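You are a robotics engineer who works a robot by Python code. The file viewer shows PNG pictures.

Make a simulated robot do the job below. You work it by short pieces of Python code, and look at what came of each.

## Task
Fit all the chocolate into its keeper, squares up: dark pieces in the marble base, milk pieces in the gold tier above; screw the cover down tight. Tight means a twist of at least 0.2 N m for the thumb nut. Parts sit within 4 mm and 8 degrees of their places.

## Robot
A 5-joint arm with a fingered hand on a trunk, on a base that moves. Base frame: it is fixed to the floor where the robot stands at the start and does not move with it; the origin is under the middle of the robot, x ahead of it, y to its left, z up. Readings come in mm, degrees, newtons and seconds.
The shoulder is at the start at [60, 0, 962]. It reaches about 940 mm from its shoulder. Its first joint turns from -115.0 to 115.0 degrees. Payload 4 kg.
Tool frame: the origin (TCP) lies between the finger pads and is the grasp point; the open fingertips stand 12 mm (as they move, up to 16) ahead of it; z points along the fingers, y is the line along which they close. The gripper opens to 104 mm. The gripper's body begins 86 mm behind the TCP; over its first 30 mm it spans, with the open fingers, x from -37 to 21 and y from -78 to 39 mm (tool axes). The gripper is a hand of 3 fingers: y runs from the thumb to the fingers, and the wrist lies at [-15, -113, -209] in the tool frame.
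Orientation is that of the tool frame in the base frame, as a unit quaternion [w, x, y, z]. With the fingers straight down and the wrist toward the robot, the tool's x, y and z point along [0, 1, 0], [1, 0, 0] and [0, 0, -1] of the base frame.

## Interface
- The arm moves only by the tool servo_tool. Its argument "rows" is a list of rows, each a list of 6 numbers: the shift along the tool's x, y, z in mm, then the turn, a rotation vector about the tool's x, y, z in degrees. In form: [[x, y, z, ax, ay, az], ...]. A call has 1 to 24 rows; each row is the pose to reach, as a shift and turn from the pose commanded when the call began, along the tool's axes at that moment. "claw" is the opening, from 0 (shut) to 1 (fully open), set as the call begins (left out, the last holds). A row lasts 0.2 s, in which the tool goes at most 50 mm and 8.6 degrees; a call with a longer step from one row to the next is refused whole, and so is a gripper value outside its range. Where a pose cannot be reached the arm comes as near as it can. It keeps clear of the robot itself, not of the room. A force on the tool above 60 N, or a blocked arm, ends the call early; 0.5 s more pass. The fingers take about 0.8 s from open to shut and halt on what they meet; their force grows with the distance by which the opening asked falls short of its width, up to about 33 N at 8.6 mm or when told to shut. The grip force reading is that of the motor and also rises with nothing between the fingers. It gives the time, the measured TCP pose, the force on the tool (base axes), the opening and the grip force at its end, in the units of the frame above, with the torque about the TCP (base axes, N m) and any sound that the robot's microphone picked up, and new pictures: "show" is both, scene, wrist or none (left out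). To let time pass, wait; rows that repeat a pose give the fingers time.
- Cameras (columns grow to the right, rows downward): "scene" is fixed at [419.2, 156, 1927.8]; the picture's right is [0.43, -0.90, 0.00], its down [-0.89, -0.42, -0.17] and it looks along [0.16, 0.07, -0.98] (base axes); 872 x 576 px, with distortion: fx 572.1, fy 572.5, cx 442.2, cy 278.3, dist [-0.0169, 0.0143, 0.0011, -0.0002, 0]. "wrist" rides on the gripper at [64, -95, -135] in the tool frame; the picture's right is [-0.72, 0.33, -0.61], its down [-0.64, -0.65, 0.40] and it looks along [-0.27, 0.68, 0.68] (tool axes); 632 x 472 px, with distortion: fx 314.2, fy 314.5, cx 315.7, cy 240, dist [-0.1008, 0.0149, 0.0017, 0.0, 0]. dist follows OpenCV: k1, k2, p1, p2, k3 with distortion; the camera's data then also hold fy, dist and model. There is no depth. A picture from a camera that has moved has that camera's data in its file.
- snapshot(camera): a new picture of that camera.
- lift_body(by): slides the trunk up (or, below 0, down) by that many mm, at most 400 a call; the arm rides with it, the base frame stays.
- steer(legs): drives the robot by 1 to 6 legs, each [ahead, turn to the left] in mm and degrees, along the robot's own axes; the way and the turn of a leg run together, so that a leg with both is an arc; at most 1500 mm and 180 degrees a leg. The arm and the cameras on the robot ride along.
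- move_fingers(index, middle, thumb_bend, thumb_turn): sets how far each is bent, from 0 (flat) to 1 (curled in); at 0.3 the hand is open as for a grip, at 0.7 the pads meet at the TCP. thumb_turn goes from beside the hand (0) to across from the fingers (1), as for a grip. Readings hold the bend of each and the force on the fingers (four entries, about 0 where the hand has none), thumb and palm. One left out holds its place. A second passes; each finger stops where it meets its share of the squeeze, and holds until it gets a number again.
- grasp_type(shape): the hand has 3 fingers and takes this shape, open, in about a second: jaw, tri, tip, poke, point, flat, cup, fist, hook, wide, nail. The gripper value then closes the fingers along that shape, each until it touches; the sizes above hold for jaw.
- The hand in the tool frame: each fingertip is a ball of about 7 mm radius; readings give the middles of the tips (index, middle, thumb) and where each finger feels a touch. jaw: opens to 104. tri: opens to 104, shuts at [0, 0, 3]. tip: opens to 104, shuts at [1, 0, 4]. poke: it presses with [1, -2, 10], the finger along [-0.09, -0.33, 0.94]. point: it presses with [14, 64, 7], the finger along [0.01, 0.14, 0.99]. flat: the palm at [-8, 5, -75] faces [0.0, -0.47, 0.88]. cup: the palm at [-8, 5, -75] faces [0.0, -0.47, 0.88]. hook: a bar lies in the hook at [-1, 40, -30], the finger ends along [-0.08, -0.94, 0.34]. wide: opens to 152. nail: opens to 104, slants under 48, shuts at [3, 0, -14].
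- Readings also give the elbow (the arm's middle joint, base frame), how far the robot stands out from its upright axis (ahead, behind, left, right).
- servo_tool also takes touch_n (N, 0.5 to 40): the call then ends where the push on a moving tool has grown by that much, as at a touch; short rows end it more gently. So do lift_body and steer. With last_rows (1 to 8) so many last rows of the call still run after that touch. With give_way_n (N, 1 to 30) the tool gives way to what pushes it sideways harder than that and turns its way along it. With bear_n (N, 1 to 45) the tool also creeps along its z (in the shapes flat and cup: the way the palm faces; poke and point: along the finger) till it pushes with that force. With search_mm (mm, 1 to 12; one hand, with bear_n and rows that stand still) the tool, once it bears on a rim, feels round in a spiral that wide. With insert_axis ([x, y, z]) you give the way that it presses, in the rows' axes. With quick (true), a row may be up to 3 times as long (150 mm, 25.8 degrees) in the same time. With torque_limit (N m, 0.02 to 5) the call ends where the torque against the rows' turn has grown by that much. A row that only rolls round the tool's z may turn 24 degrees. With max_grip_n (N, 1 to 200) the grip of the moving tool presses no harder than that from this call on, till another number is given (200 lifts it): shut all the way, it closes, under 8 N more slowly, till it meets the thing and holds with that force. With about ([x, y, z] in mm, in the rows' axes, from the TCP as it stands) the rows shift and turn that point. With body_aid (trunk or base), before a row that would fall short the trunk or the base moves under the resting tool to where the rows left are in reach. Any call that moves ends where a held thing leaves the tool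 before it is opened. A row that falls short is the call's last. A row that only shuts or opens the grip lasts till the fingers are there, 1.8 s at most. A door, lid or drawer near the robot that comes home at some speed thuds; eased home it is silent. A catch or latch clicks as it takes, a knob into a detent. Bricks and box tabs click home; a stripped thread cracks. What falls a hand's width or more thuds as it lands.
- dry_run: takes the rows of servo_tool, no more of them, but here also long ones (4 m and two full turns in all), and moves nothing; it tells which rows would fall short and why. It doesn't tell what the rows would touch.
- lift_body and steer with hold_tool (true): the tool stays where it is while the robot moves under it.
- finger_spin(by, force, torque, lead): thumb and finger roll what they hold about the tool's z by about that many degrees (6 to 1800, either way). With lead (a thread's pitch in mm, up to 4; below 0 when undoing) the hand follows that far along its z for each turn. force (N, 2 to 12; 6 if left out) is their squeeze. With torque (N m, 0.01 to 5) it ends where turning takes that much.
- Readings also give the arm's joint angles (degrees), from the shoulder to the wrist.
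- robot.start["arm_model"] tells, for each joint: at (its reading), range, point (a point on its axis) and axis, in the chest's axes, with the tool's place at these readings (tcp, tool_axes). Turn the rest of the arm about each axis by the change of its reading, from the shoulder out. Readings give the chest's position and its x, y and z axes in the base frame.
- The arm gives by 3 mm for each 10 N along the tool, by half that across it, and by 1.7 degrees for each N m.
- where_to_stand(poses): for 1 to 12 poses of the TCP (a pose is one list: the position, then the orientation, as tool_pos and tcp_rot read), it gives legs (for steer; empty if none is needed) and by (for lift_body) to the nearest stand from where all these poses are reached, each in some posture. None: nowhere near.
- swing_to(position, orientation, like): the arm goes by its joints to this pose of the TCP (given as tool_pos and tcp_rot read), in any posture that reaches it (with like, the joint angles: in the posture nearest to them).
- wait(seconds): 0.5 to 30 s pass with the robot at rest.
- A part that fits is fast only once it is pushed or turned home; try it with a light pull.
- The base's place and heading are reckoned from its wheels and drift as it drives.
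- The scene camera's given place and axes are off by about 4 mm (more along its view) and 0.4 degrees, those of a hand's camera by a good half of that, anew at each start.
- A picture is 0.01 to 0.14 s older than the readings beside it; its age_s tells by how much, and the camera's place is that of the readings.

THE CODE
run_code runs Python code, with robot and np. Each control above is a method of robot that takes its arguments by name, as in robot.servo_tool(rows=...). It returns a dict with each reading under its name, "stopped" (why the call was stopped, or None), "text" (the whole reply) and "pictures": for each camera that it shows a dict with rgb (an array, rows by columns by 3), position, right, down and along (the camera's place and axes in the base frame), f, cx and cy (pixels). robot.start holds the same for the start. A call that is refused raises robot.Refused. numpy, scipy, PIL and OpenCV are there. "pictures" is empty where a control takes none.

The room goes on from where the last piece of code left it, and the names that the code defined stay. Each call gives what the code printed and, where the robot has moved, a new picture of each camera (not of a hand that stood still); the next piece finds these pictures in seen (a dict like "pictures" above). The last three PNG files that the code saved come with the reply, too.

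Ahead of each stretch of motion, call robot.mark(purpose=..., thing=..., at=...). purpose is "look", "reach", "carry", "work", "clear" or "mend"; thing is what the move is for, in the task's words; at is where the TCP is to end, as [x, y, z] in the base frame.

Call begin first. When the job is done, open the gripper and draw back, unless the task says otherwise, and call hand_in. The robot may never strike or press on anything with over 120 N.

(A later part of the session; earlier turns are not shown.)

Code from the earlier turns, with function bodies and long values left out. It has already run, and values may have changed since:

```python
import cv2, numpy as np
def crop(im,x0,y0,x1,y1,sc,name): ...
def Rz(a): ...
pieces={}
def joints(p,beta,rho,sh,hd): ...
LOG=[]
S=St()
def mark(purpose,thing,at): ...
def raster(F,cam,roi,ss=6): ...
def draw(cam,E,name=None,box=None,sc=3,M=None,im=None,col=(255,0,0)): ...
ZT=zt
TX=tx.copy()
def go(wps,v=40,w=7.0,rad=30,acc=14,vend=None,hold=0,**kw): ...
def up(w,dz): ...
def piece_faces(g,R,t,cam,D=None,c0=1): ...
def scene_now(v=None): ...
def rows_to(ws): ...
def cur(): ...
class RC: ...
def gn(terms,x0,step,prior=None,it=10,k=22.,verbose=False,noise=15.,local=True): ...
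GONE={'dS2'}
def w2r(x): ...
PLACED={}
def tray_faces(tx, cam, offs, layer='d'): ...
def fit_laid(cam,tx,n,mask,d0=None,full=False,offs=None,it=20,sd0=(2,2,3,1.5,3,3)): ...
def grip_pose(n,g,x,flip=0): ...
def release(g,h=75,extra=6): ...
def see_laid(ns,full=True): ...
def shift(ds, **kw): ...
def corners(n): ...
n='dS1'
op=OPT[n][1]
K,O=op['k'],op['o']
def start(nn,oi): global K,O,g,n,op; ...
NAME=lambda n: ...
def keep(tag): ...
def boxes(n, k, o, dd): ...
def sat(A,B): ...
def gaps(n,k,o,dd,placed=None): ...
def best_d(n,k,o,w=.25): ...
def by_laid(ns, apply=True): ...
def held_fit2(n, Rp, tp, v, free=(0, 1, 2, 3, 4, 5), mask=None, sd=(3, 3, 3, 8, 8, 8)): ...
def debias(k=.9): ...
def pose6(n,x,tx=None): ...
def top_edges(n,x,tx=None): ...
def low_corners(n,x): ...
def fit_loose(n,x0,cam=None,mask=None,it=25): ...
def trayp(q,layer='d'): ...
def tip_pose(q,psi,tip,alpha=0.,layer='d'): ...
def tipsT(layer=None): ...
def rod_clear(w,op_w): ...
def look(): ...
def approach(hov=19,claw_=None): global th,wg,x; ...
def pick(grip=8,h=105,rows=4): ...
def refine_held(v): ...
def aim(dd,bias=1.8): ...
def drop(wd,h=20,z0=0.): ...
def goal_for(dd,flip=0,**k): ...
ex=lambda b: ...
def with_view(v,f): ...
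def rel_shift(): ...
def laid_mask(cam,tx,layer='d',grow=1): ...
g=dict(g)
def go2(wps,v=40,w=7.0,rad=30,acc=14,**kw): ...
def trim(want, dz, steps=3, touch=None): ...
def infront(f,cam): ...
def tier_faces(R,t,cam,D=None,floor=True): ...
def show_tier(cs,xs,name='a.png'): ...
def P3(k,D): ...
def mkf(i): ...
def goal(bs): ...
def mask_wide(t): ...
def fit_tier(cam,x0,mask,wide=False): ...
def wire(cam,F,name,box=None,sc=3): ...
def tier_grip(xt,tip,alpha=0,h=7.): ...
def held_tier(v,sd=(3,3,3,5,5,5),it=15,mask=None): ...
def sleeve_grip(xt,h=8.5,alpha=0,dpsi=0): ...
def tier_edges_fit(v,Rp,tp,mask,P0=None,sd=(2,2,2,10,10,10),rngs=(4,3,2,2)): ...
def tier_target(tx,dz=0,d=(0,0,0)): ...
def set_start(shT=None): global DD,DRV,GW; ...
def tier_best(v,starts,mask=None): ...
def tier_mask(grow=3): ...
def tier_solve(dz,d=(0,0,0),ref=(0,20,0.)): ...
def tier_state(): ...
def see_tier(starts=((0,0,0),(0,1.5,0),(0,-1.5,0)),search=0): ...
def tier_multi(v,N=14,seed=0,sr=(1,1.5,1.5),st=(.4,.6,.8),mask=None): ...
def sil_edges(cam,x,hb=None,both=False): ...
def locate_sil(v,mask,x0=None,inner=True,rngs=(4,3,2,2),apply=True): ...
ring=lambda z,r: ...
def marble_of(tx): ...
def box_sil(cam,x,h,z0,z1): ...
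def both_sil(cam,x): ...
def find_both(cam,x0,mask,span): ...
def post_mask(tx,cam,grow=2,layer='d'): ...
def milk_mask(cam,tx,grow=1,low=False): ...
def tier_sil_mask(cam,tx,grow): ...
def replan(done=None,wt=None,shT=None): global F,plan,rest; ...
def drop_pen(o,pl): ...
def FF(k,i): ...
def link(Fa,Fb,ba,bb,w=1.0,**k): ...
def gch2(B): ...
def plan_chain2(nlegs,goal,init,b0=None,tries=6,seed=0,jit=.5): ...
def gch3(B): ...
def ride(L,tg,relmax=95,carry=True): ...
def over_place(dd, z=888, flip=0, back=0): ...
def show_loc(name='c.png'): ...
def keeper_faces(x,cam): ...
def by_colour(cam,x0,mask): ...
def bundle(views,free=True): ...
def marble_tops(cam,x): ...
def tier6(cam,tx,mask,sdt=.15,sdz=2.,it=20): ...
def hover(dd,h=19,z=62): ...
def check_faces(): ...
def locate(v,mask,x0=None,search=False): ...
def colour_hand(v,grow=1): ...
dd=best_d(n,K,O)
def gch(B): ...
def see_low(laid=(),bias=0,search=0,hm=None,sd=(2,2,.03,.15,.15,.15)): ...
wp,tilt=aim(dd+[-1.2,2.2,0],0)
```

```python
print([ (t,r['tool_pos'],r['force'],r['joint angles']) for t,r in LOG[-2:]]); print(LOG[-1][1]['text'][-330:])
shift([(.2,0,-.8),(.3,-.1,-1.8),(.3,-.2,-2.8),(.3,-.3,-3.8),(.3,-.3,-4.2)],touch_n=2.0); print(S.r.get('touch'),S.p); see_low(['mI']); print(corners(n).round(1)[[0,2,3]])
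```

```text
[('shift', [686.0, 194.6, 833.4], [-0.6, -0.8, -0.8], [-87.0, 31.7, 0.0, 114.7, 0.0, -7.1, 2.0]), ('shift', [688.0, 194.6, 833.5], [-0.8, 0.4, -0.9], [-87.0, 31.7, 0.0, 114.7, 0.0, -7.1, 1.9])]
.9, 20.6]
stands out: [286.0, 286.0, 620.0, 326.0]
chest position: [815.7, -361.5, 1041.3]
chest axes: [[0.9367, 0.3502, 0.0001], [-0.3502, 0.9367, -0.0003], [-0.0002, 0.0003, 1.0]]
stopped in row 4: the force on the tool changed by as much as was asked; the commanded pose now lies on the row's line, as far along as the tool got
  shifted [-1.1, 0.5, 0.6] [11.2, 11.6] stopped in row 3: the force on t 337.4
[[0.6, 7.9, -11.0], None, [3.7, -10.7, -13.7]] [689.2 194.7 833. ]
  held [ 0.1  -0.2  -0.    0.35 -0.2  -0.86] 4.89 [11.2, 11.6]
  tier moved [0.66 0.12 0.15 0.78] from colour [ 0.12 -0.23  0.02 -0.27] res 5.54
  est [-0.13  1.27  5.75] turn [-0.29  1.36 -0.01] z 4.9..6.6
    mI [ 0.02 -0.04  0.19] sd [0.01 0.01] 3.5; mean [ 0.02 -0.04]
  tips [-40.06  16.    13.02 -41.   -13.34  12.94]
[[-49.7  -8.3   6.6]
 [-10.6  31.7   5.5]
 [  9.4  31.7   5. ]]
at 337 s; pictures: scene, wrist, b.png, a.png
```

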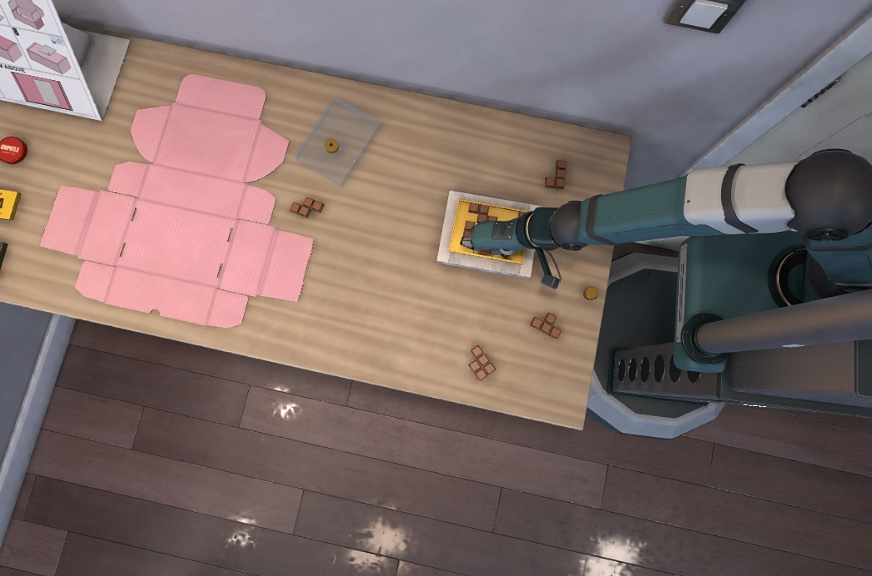

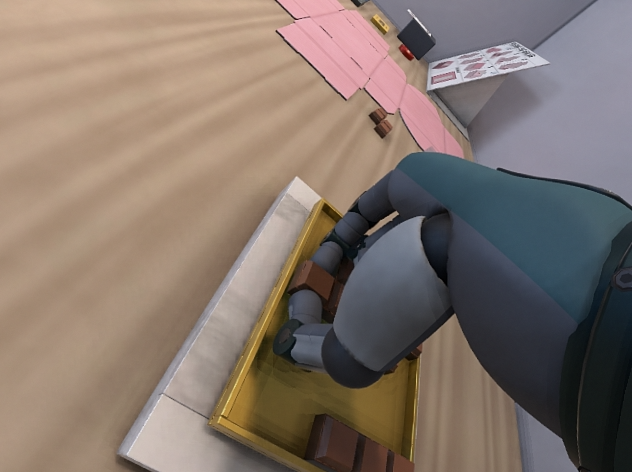

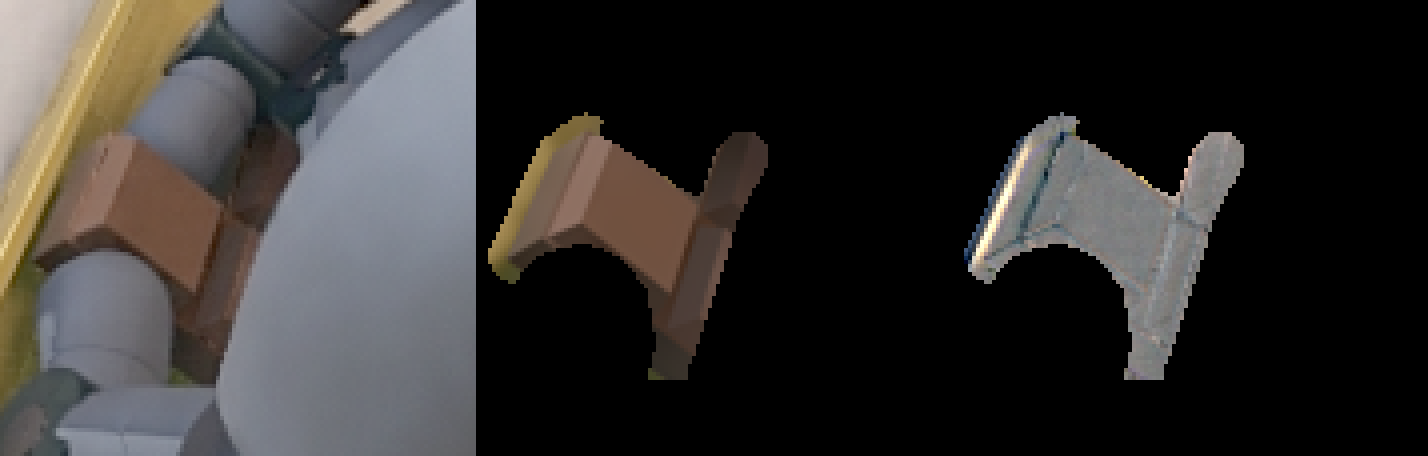

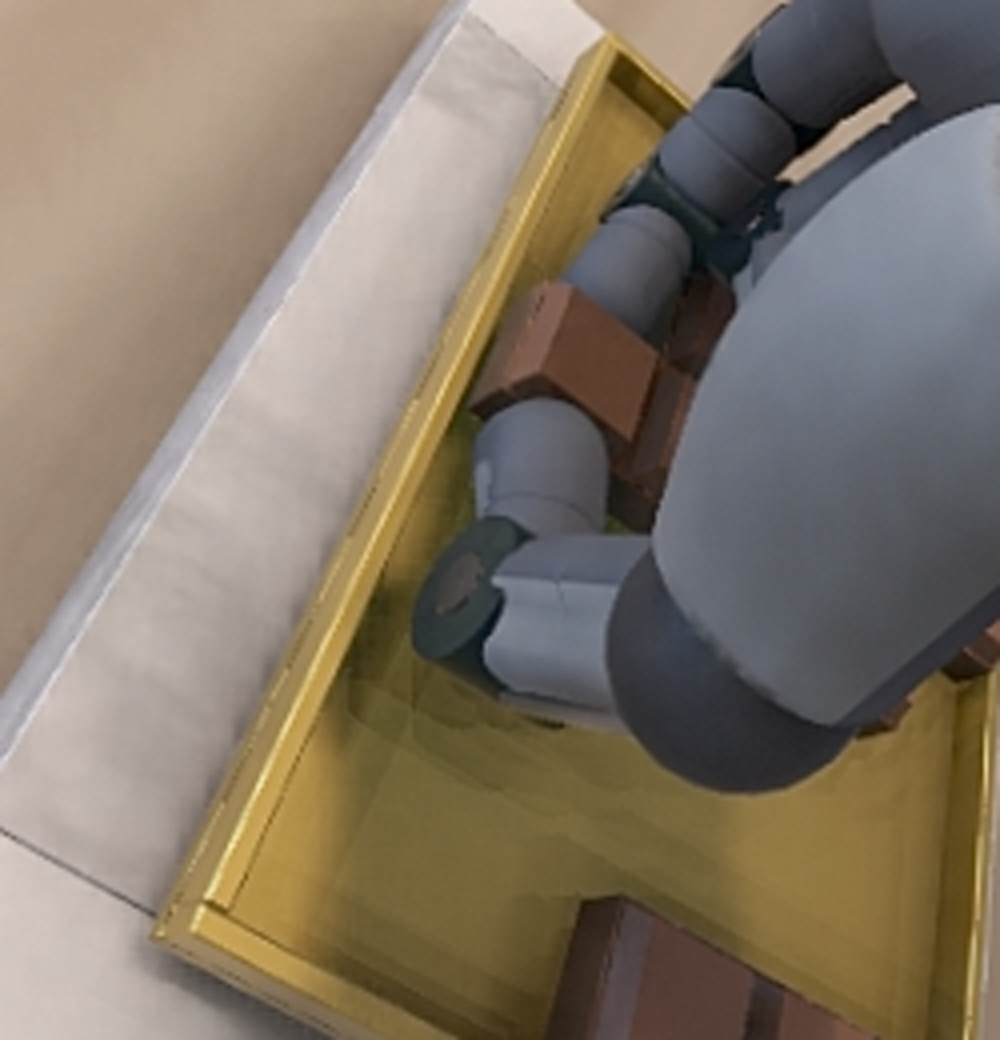

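```python
print(S.r['finger forces'],S.r['torque'])
shift([(-.45,0,-.2),(-.5,-.1,-1.4),(-.5,-.3,-2.8),(-.5,-.6,-4.2),(-.5,-.8,-5.2),(-.5,-.8,-6.),(-.5,-.8,-6.8)],touch_n=2.5); print(S.r.get('touch'),S.p); see_low(['mI']); print(corners(n).round(1)[[0,2,3]])
```

```text
[11.2, 0.1, 0.0, 0.0, 11.6, 0.0] [-0.02, 0.04, 0.05]
  shifted [-1.2, 0.1, 0.6] [11.2, 11.3] stopped in row 5: the force on t 338.9
[[1.1, 8.5, -10.3], None, [3.1, -10.4, -13.3]] [688.2 193.7 831.2]
  held [ 0.08 -0.04 -0.03  0.03  0.36 -0.3 ] 4.70 [11.2, 11.3]
  tier moved [-1.12 -0.75 -0.02 -0.11] from colour [ 0.27 -0.32 -0.09 -0.46] res 5.69
  est [-0.34  1.1   3.94] turn [-0.31  1.7   0.34] z 2.9..5.0
    mI [ 0.03 -0.01  0.19] sd [0.01 0.01] 3.7; mean [ 0.03 -0.01]
  tips [-40.02  15.71  11.33 -40.95 -13.63  11.25]
[[-49.7  -8.6   5. ]
 [-10.9  31.6   3.6]
 [  9.1  31.7   3. ]]
at 339 s; pictures: scene, wrist, b.png, a.png
```

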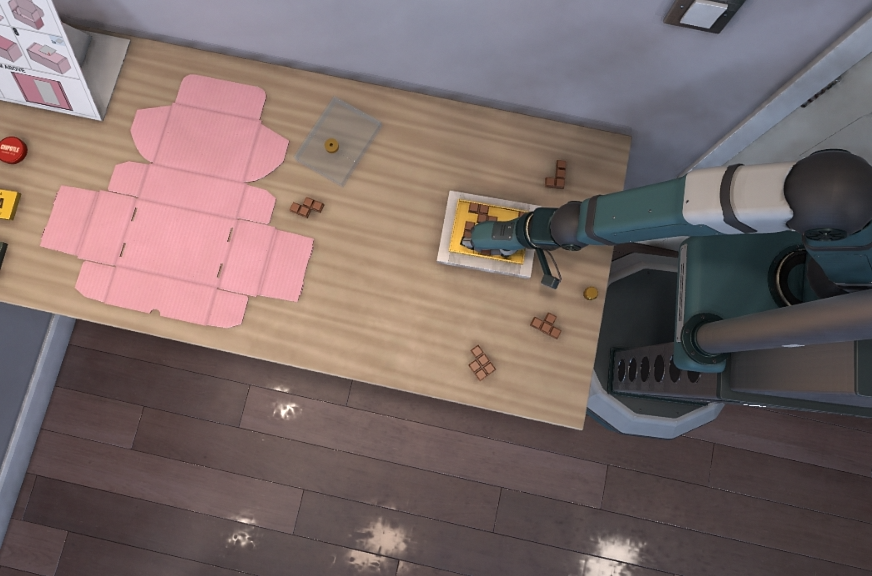

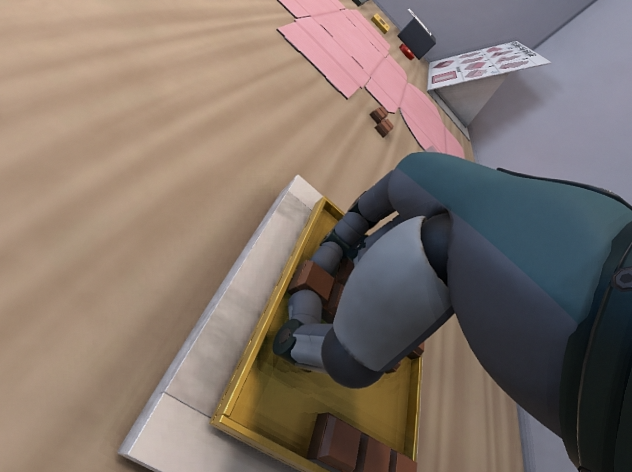

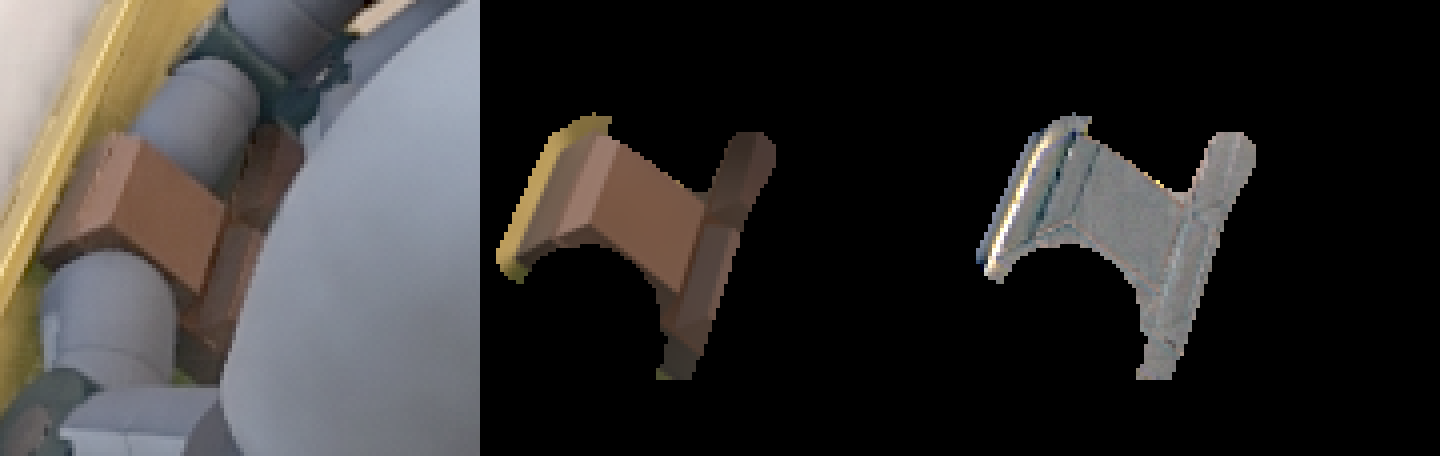

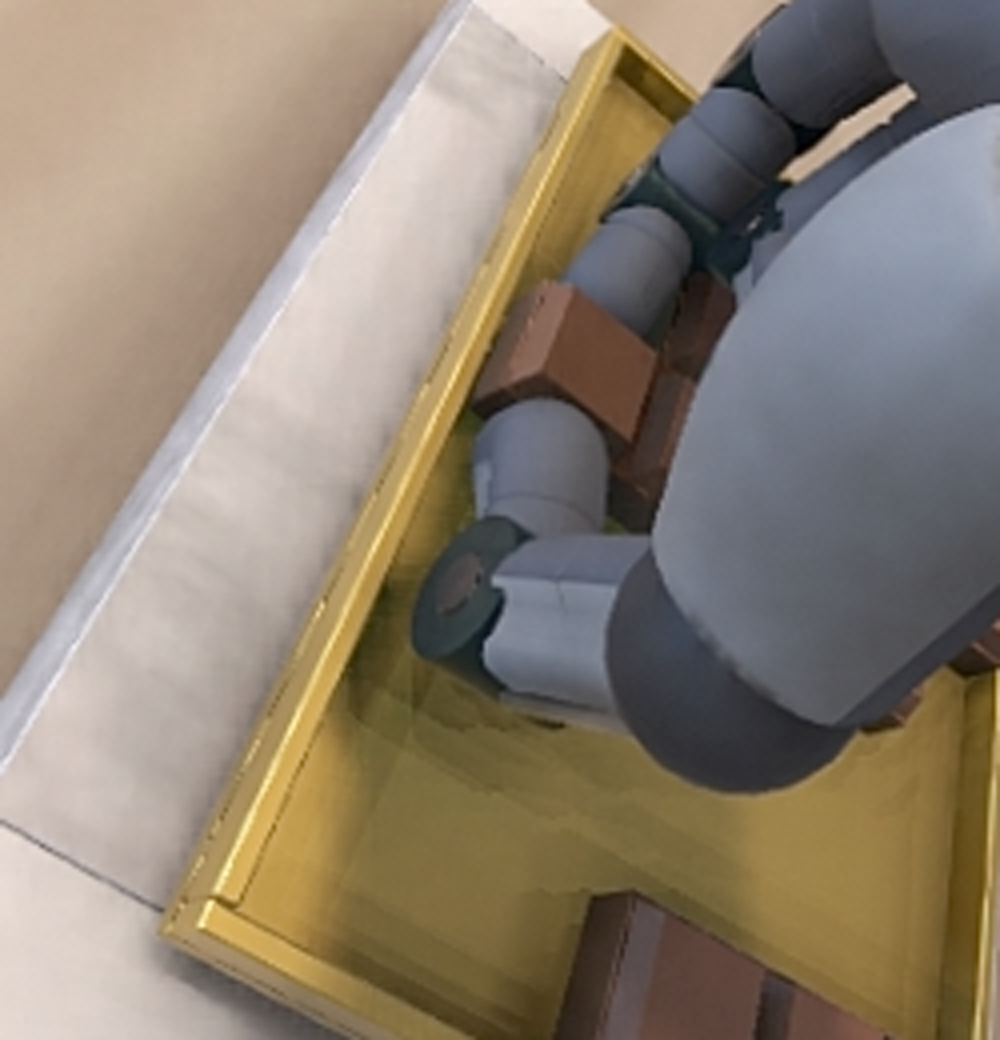

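```python
c=scene_now(); p=c.proj(np.r_[TX[:2],845]).astype(int); box=(p[0]-55,p[1]-40,p[0]+45,p[1]+45); crop(c.im,*box,11,'b.png')
def to_map(R,t): Q=Rz(-S.Ra); return Q@R,Q@(t-np.r_[S.ta,S.za])
F_=piece_faces(pieces[n]['g'],*to_map(S.R@S.Rp,S.p+S.R@S.tp),c)+tray_faces(TX,c,PLACED,'m')
draw(c,[(f[i],f[(i+1)%len(f)]) for f,k in F_ if k in(6,20) for i in range(len(f))],'a.png',box,11); print(S.r['force'],S.r['torque'])
r=robot.wait(seconds=.5); print(r['mean force'])
```

```text
[-1.2, 0.1, 0.6] [-0.01, -0.01, 0.07]
[-1.18, -0.6, -0.36]
at 339 s; pictures: scene, wrist, b.png, a.png
```

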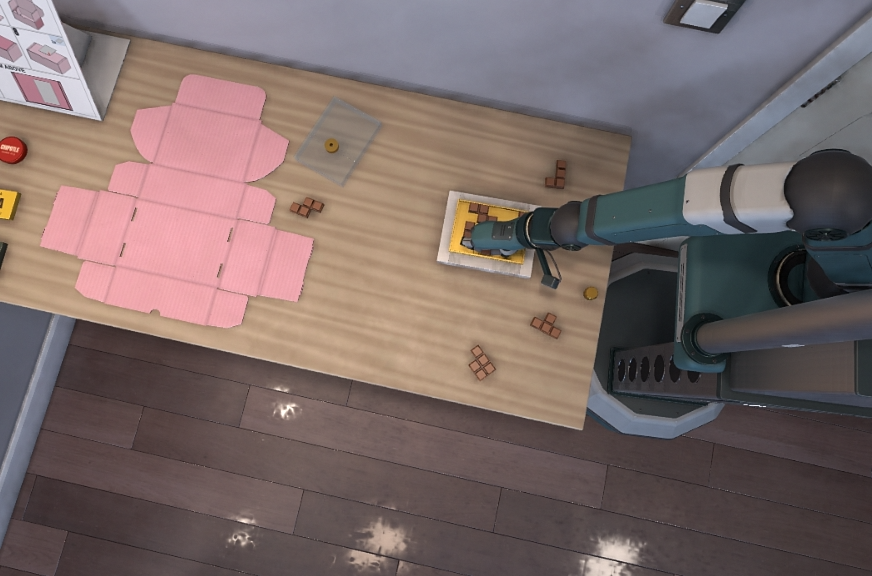

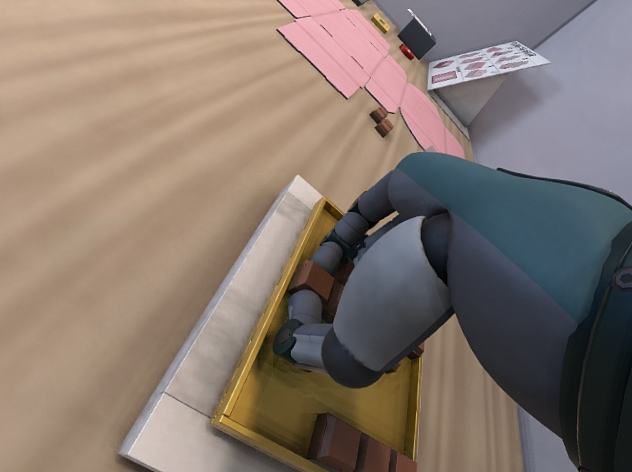

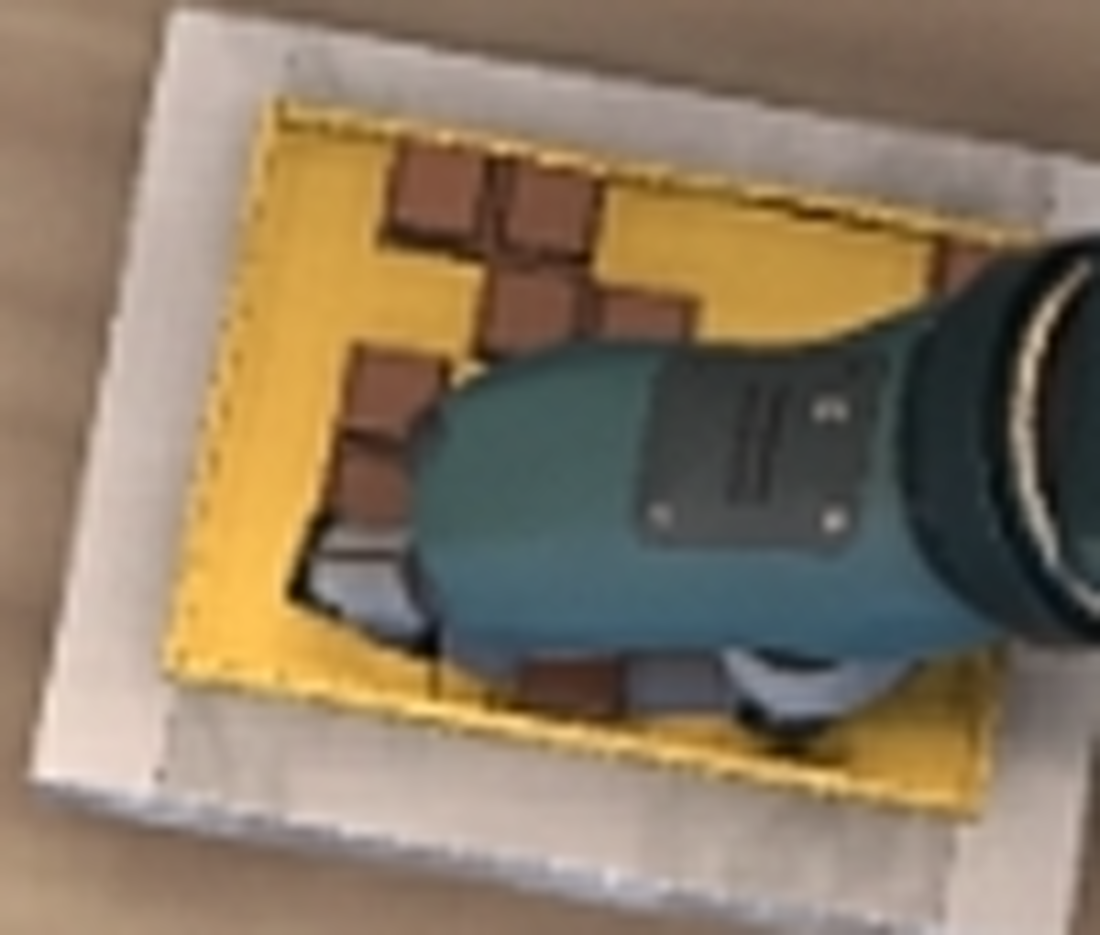

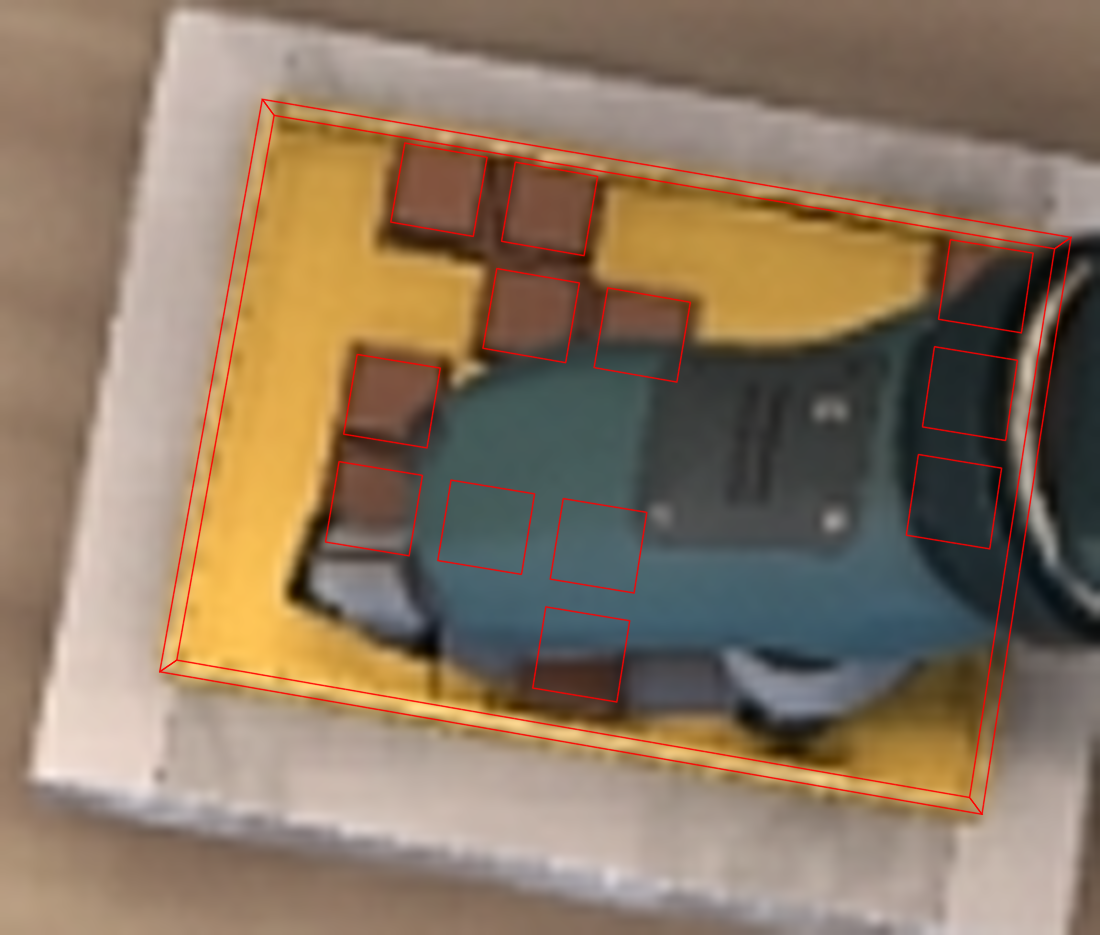

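```python
shift([(-.8,-.1,0),(-1.0,-.4,-1.),(-1.0,-.7,-2.2),(-1.,-.8,-3.2),(-1.,-.8,-4.),(-1.,-.8,-4.8),(-1.,-.8,-5.4)],touch_n=2.5); print(S.r.get('touch'),S.p); see_low(['mI']); print(corners(n).round(1)[[0,2,3]])
```

```text
shifted [-0.9, 0.0, 0.8] [10.9, 12.7] stopped in row 7: the force on t 341.3
[[0.1, 7.9, -11.3], None, [3.3, -10.9, -12.7]] [687.7 193.  827.6]
  held [ 0.02  0.08 -0.01 -0.27 -0.04  0.3 ] 5.64 [10.9, 12.7]
  tier moved [-0.37 -0.15  0.01  0.03] from colour [ 0.11 -0.26 -0.01 -0.34] res 5.56
  est [-0.51  0.6   0.47] turn [-0.04  1.68  0.02] z -0.4..1.4
    mI [-0.05 -0.06  0.25] sd [0.01 0.01] 3.7; mean [-0.05 -0.06]
  tips [-40.3   15.23   7.7  -41.24 -14.11   7.63]
[[-50.   -8.9   1.4]
 [-11.   31.1   0.2]
 [  9.   31.1  -0.4]]
at 341 s; pictures: scene, wrist, b.png, a.png
```

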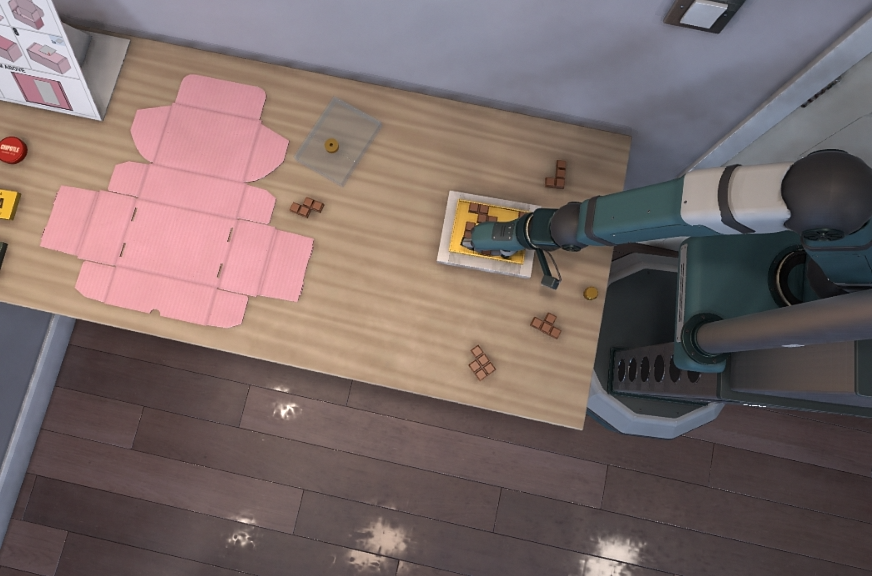

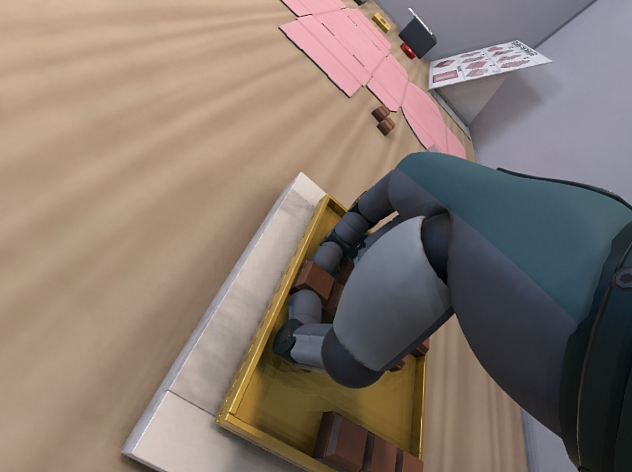

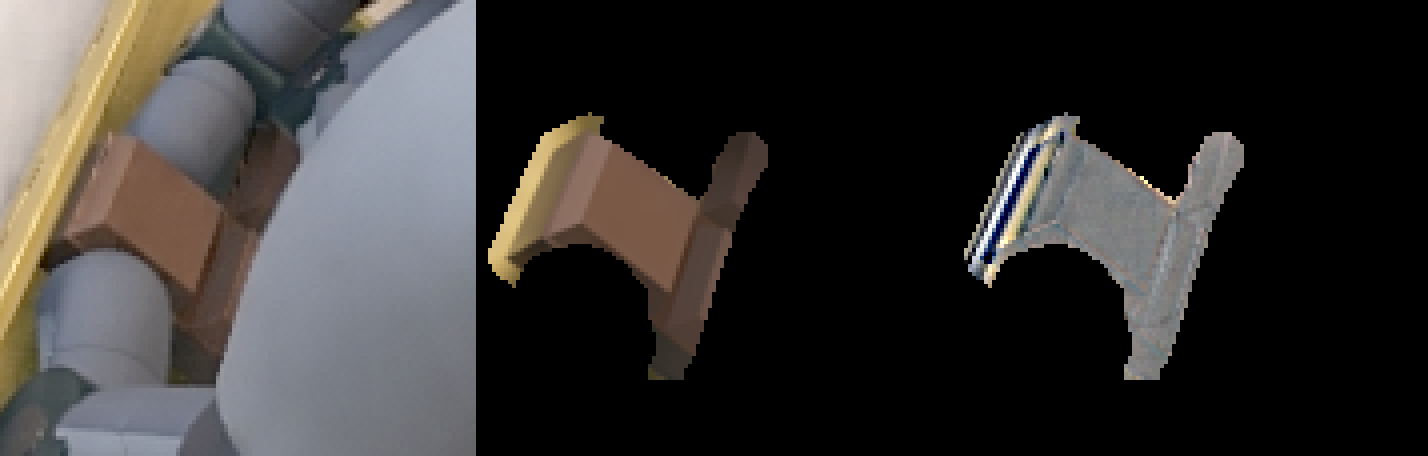

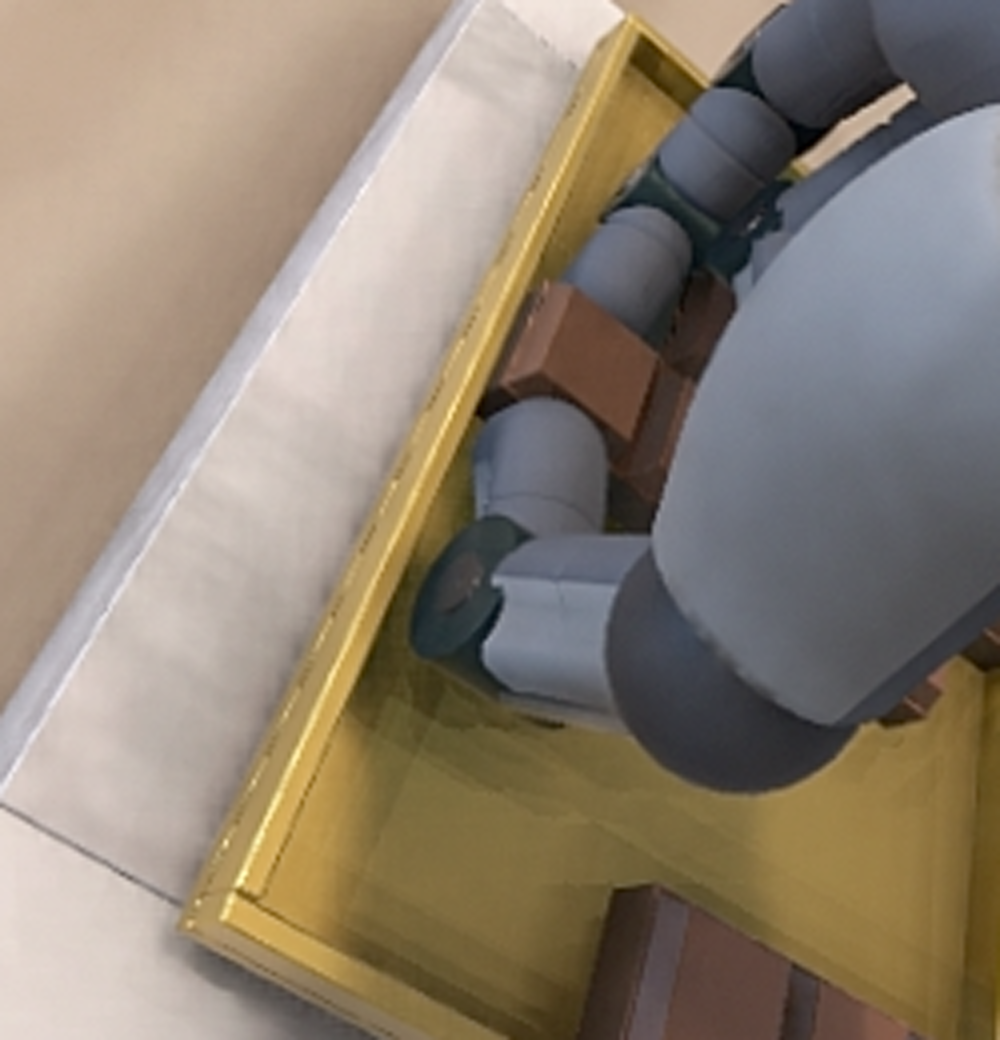

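```python
mark('clear',NAME(n),up(cur(),62)); release(g,h=62); PLACED[n]=(K,O,np.array([.3,.5,0])); GONE.add(n); see_laid([n,'mS2','mI'],full=False)
def scene_laid(ns,upd_=False):
    c=scene_now(); m=np.ones(c.im.shape[:2],bool); I=c.im.astype(np.float32); m=~(cv2.dilate((((I[...,2]-I[...,0])>8)|(I.max(-1)<45)).astype(np.uint8),np.ones((5,5),np.uint8))>0)
    xt=np.r_[TX[:3],TX[3]+5.3]; f=lambda x,cc:tier_faces(Rz(x[2]),np.r_[x[:2],x[3]],cc); L_=raster([(p,k) for p,k in tray_faces(TX,c,PLACED,'m') if k!=20],c,(0,0,872,576),1)>0
    T=RC(c,f,xt,mask=m&~(cv2.dilate(L_.astype(np.uint8),np.ones((3,3),np.uint8))>0),m=3); x,sd,cc=gn([(T,[0,1,2])],xt,[.5,.5,.4,.3],it=12,k=30); tx=np.r_[x[:3],TX[3:]]; print('  scene: tier',(x-xt)[:3])
    for k in ns:
        a=fit_laid(c,tx,k,m); print('   ',k,a[0][:3],'was',PLACED[k][2],'%.1f'%a[2])
    p=c.proj(np.r_[TX[:2],845]).astype(int); crop(c.im,p[0]-55,p[1]-40,p[0]+45,p[1]+45,10,'c.png')
scene_laid([n,'mS2','mI'])
```

```text
t 343.8 p [688.6, 193.2, 890.7] az 107.2 b 40.8 rho 2.0 oop 0.29 F [-0.2, 1.0, -0.1] w 25.0 ff 0.1 stop None base [815.0, -360.9, 20.6] ch [815.7, -361.6, 1041.3]
  tier moved [ 0.67  0.96 -0.03  0.17] from colour [-0.12 -0.23  0.1  -0.07] res 5.25
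  mZ2 flat [ 0.61  0.86 -0.65] 4.54 free [ 0.61  0.86 -0.65  0.    0.    0.  ] 4.54 sd [0.01 0.01 0.02]
  mS2 flat [ 0.83 -0.55 -0.36] 4.82 free [ 0.83 -0.55 -0.36  0.    0.    0.  ] 4.82 sd [0.15 0.04 0.34]
  mI flat [0.06 0.39 0.58] 4.08 free [0.06 0.39 0.58 0.   0.   0.  ] 4.08 sd [0.01 0.01 0.03]
  scene: tier [-0.12  0.89 -0.17]
    mZ2 [ 0.62 -0.02 -0.78] was [ 0.61  0.86 -0.65] 7.5
    mS2 [ 1.01 -1.48  0.3 ] was [ 0.83 -0.55 -0.36] 6.1
    mI [-1.53  6.23  3.77] was [0.06 0.39 0.58] 7.8
at 344 s; pictures: scene, wrist, b.png, a.png, c.png
```

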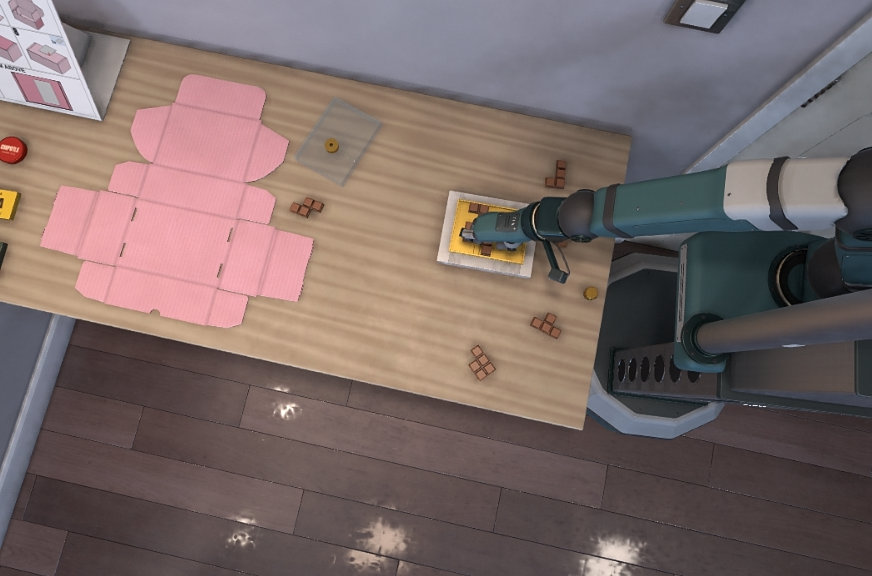

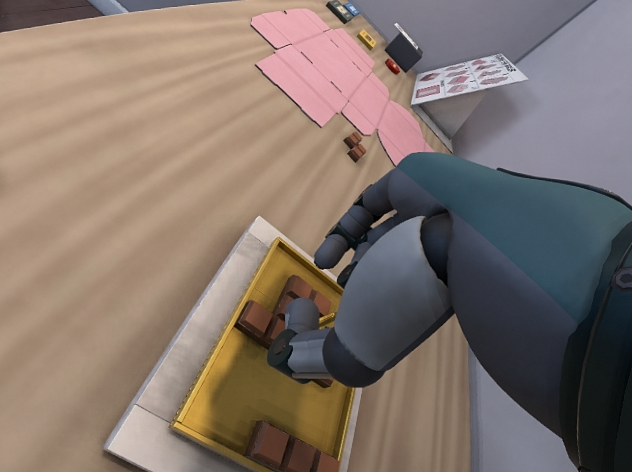

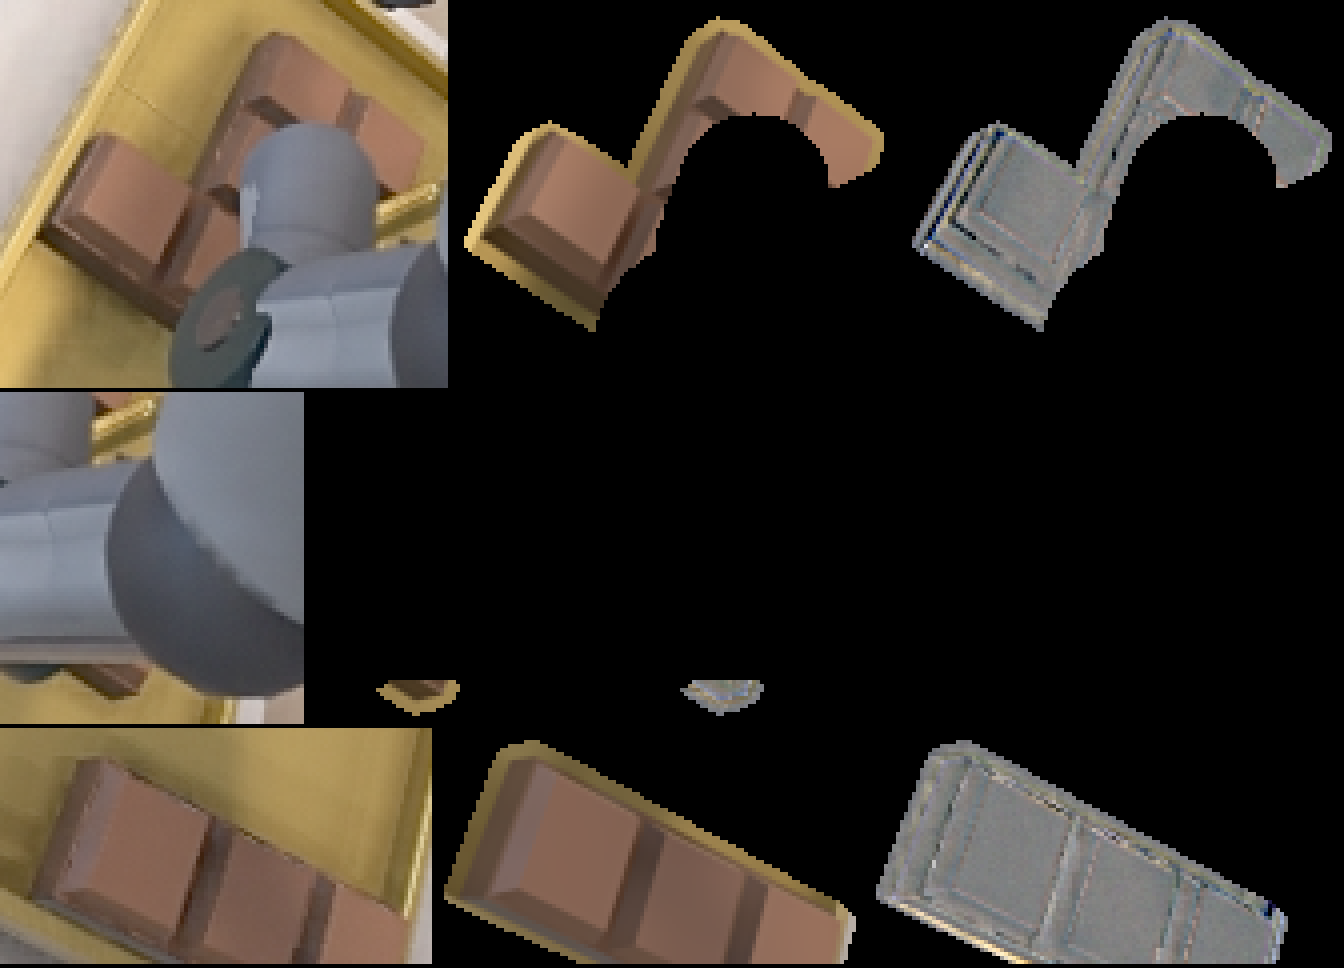

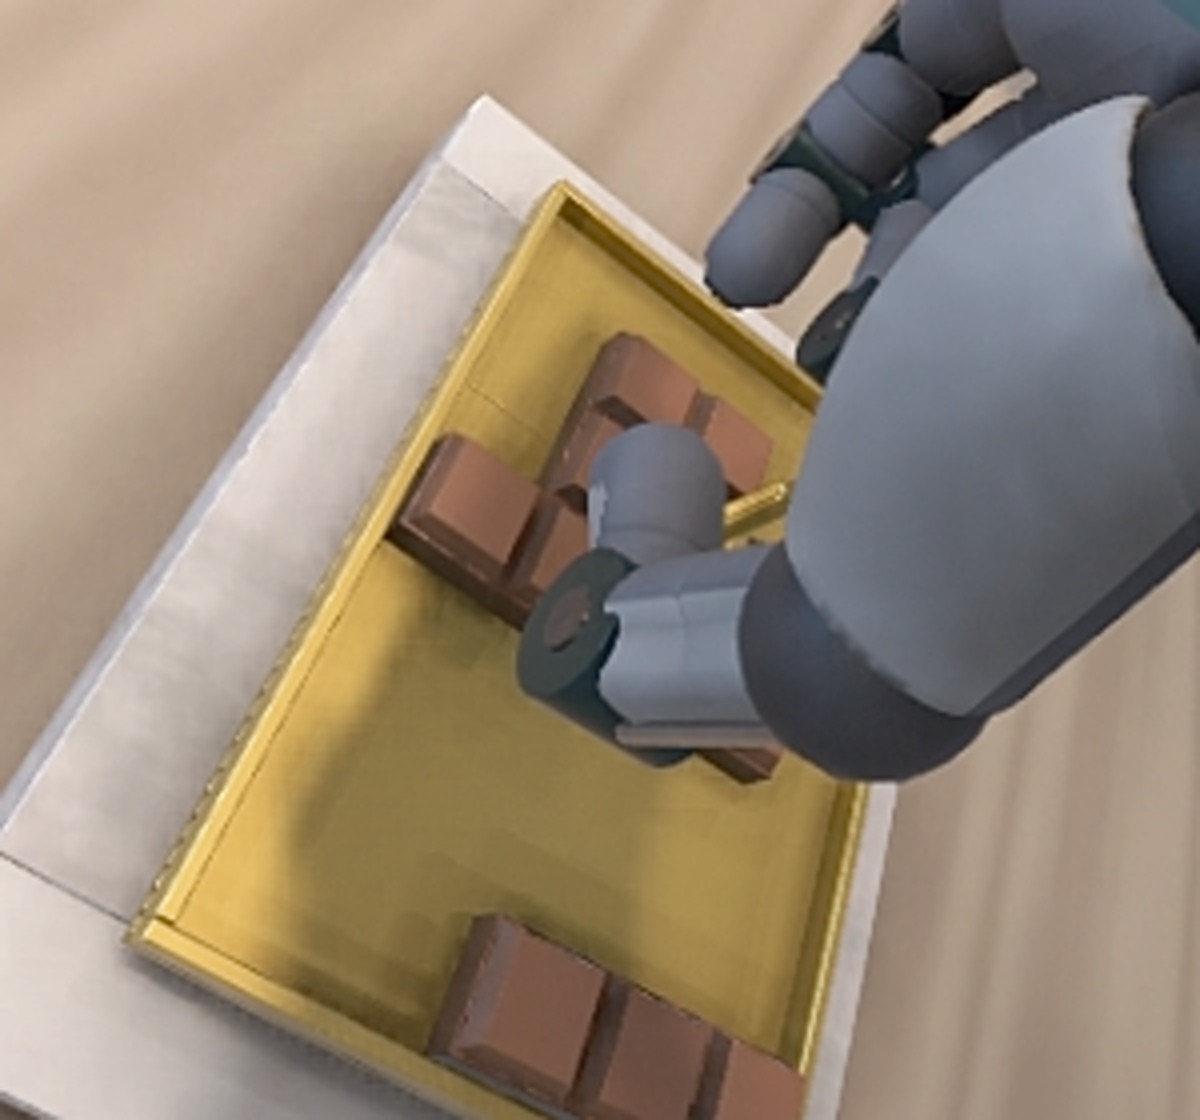

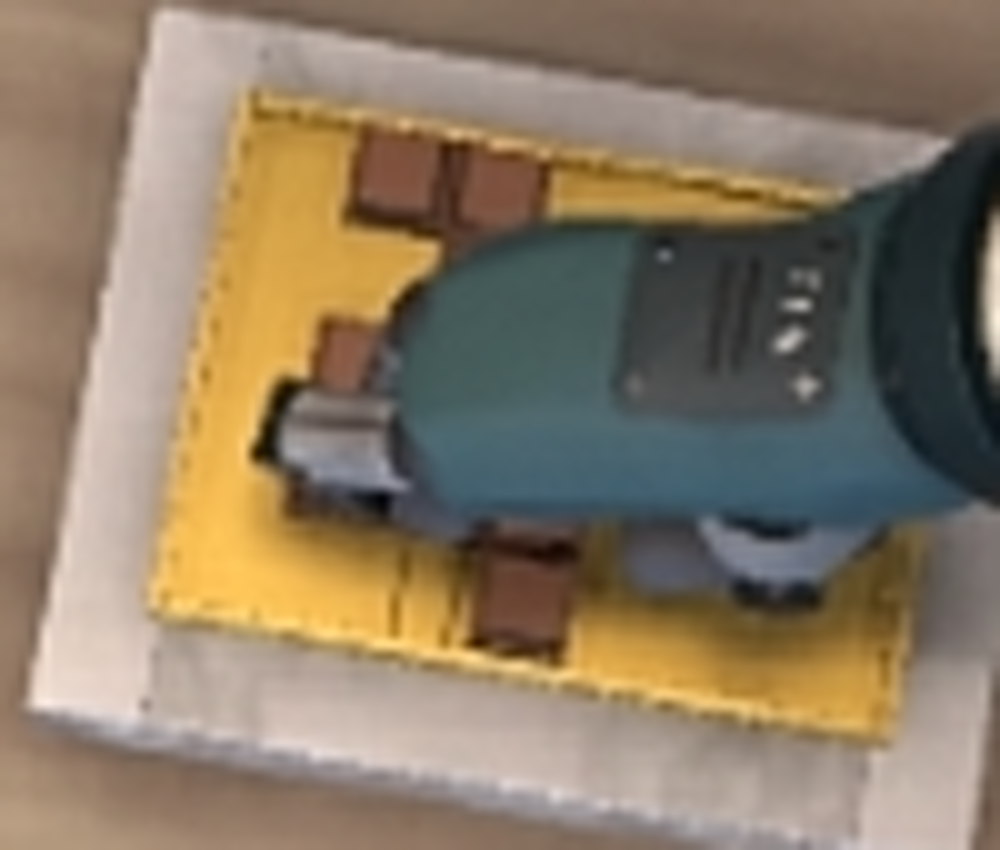

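```python
PLACED['mS2']=(*PLACED['mS2'][:2],np.array([.6,-.5,-.15])); PLACED['mI']=(*PLACED['mI'][:2],np.array([.08,.48,.52]))
start('mL',1); x=w2r(np.r_[pieces[n]['x'],ZT]); wg,th=grip_pose(n,g,x,op['f1']); print(th,joints(wg[:3],wg[3],wg[4],S.sh,S.hd)); t_=robot.dry_run(rows=rows_to([up(wg,90),up(wg,19),up(wg,-3)]))['text']; print(t_[:100]); assert 'every' in t_
approach(); keep('nut'); pick(9,h=96); refine_held(S.vheld); scene_laid(['mZ2','mS2','mI'])
```

```text
mL {'c': array([-21.,   0.]), 'dir': 90, 'w': 19.0, 'off': np.float64(4.0), 'kind': 'face'} 3 [-2  1]
-21.19140260951867 [-65.    29.33 132.62 -24.28 -32.47]
every row is in reach
fingertips at the last pose, as now bent (base frame): [[901.0, 148.0, 804.0],
t 346.4 p [915.1, 132.7, 811.4] az 85.5 b 42.0 rho -32.5 oop 0.12 F [0.3, 1.2, 0.4] w 30.8 ff 0.0 stop None base [815.0, -360.9, 20.6] ch [815.8, -361.5, 1041.3]
  seen mL [-0.09 -6.12 -0.06  2.42] res 4.9 tips [-18.6   29.21  21.95 -19.73 -16.3   23.44]
[  0.05  -6.68 -15.28   0.33   0.12] -21.16570144305558
  touch at -0.6 [0.3, -0.2, 0.3] [0.4, 0.1, 0.0, 0.0, 0.2, 0.0] [[4.3, 18.8, -6.1], None, None] stopped in row 11: the force o
  closed 350.9 14.1 9.1 [10.4, 0.1, 0.1, 0.0, 9.8, 0.0] [[2.0, 9.2, -10.0], None, [1.1, -10.9, -9.8]] [-0.1, 0.41, 2.98] None
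  moved [-0.71 -2.88 -1.57 -0.84] tips [-23.08  16.04   7.58 -21.67 -14.25   8.88]
t 352.8 p [914.2, 124.3, 891.2] az 85.6 b 42.3 rho -32.3 oop -0.12 F [0.3, 1.1, -0.3] w 14.7 ff 4.2 stop None base [815.0, -360.9, 20.6] ch [815.8, -361.7, 1041.3]
  held shift [ 0.46  0.04 -0.18 -0.62 -0.84  2.26] res 3.2 tips [-23.09  15.93   7.23 -21.34 -15.91   8.78] [4.5, 4.3] [[2.7, 8.6, -13.3], None, [2.0, -9.6, -12.3]]
  refine [-0.01  0.02 -0.07  0.02  0.   -0.01] 3.21
  refine [-0.02  0.01 -0.18  0.09  0.01 -0.04] 3.22
  scene: tier [ 0.05 -0.01 -0.23]
    mZ2 [ 0.56  0.83 -1.03] was [ 0.61  0.86 -0.65] 5.9
    mS2 [ 0.72 -0.46 -0.22] was [ 0.6  -0.5  -0.15] 5.5
    mI [0.13 0.33 1.1 ] was [0.08 0.48 0.52] 6.0
at 353 s; pictures: scene, wrist, b.png, c.png
```

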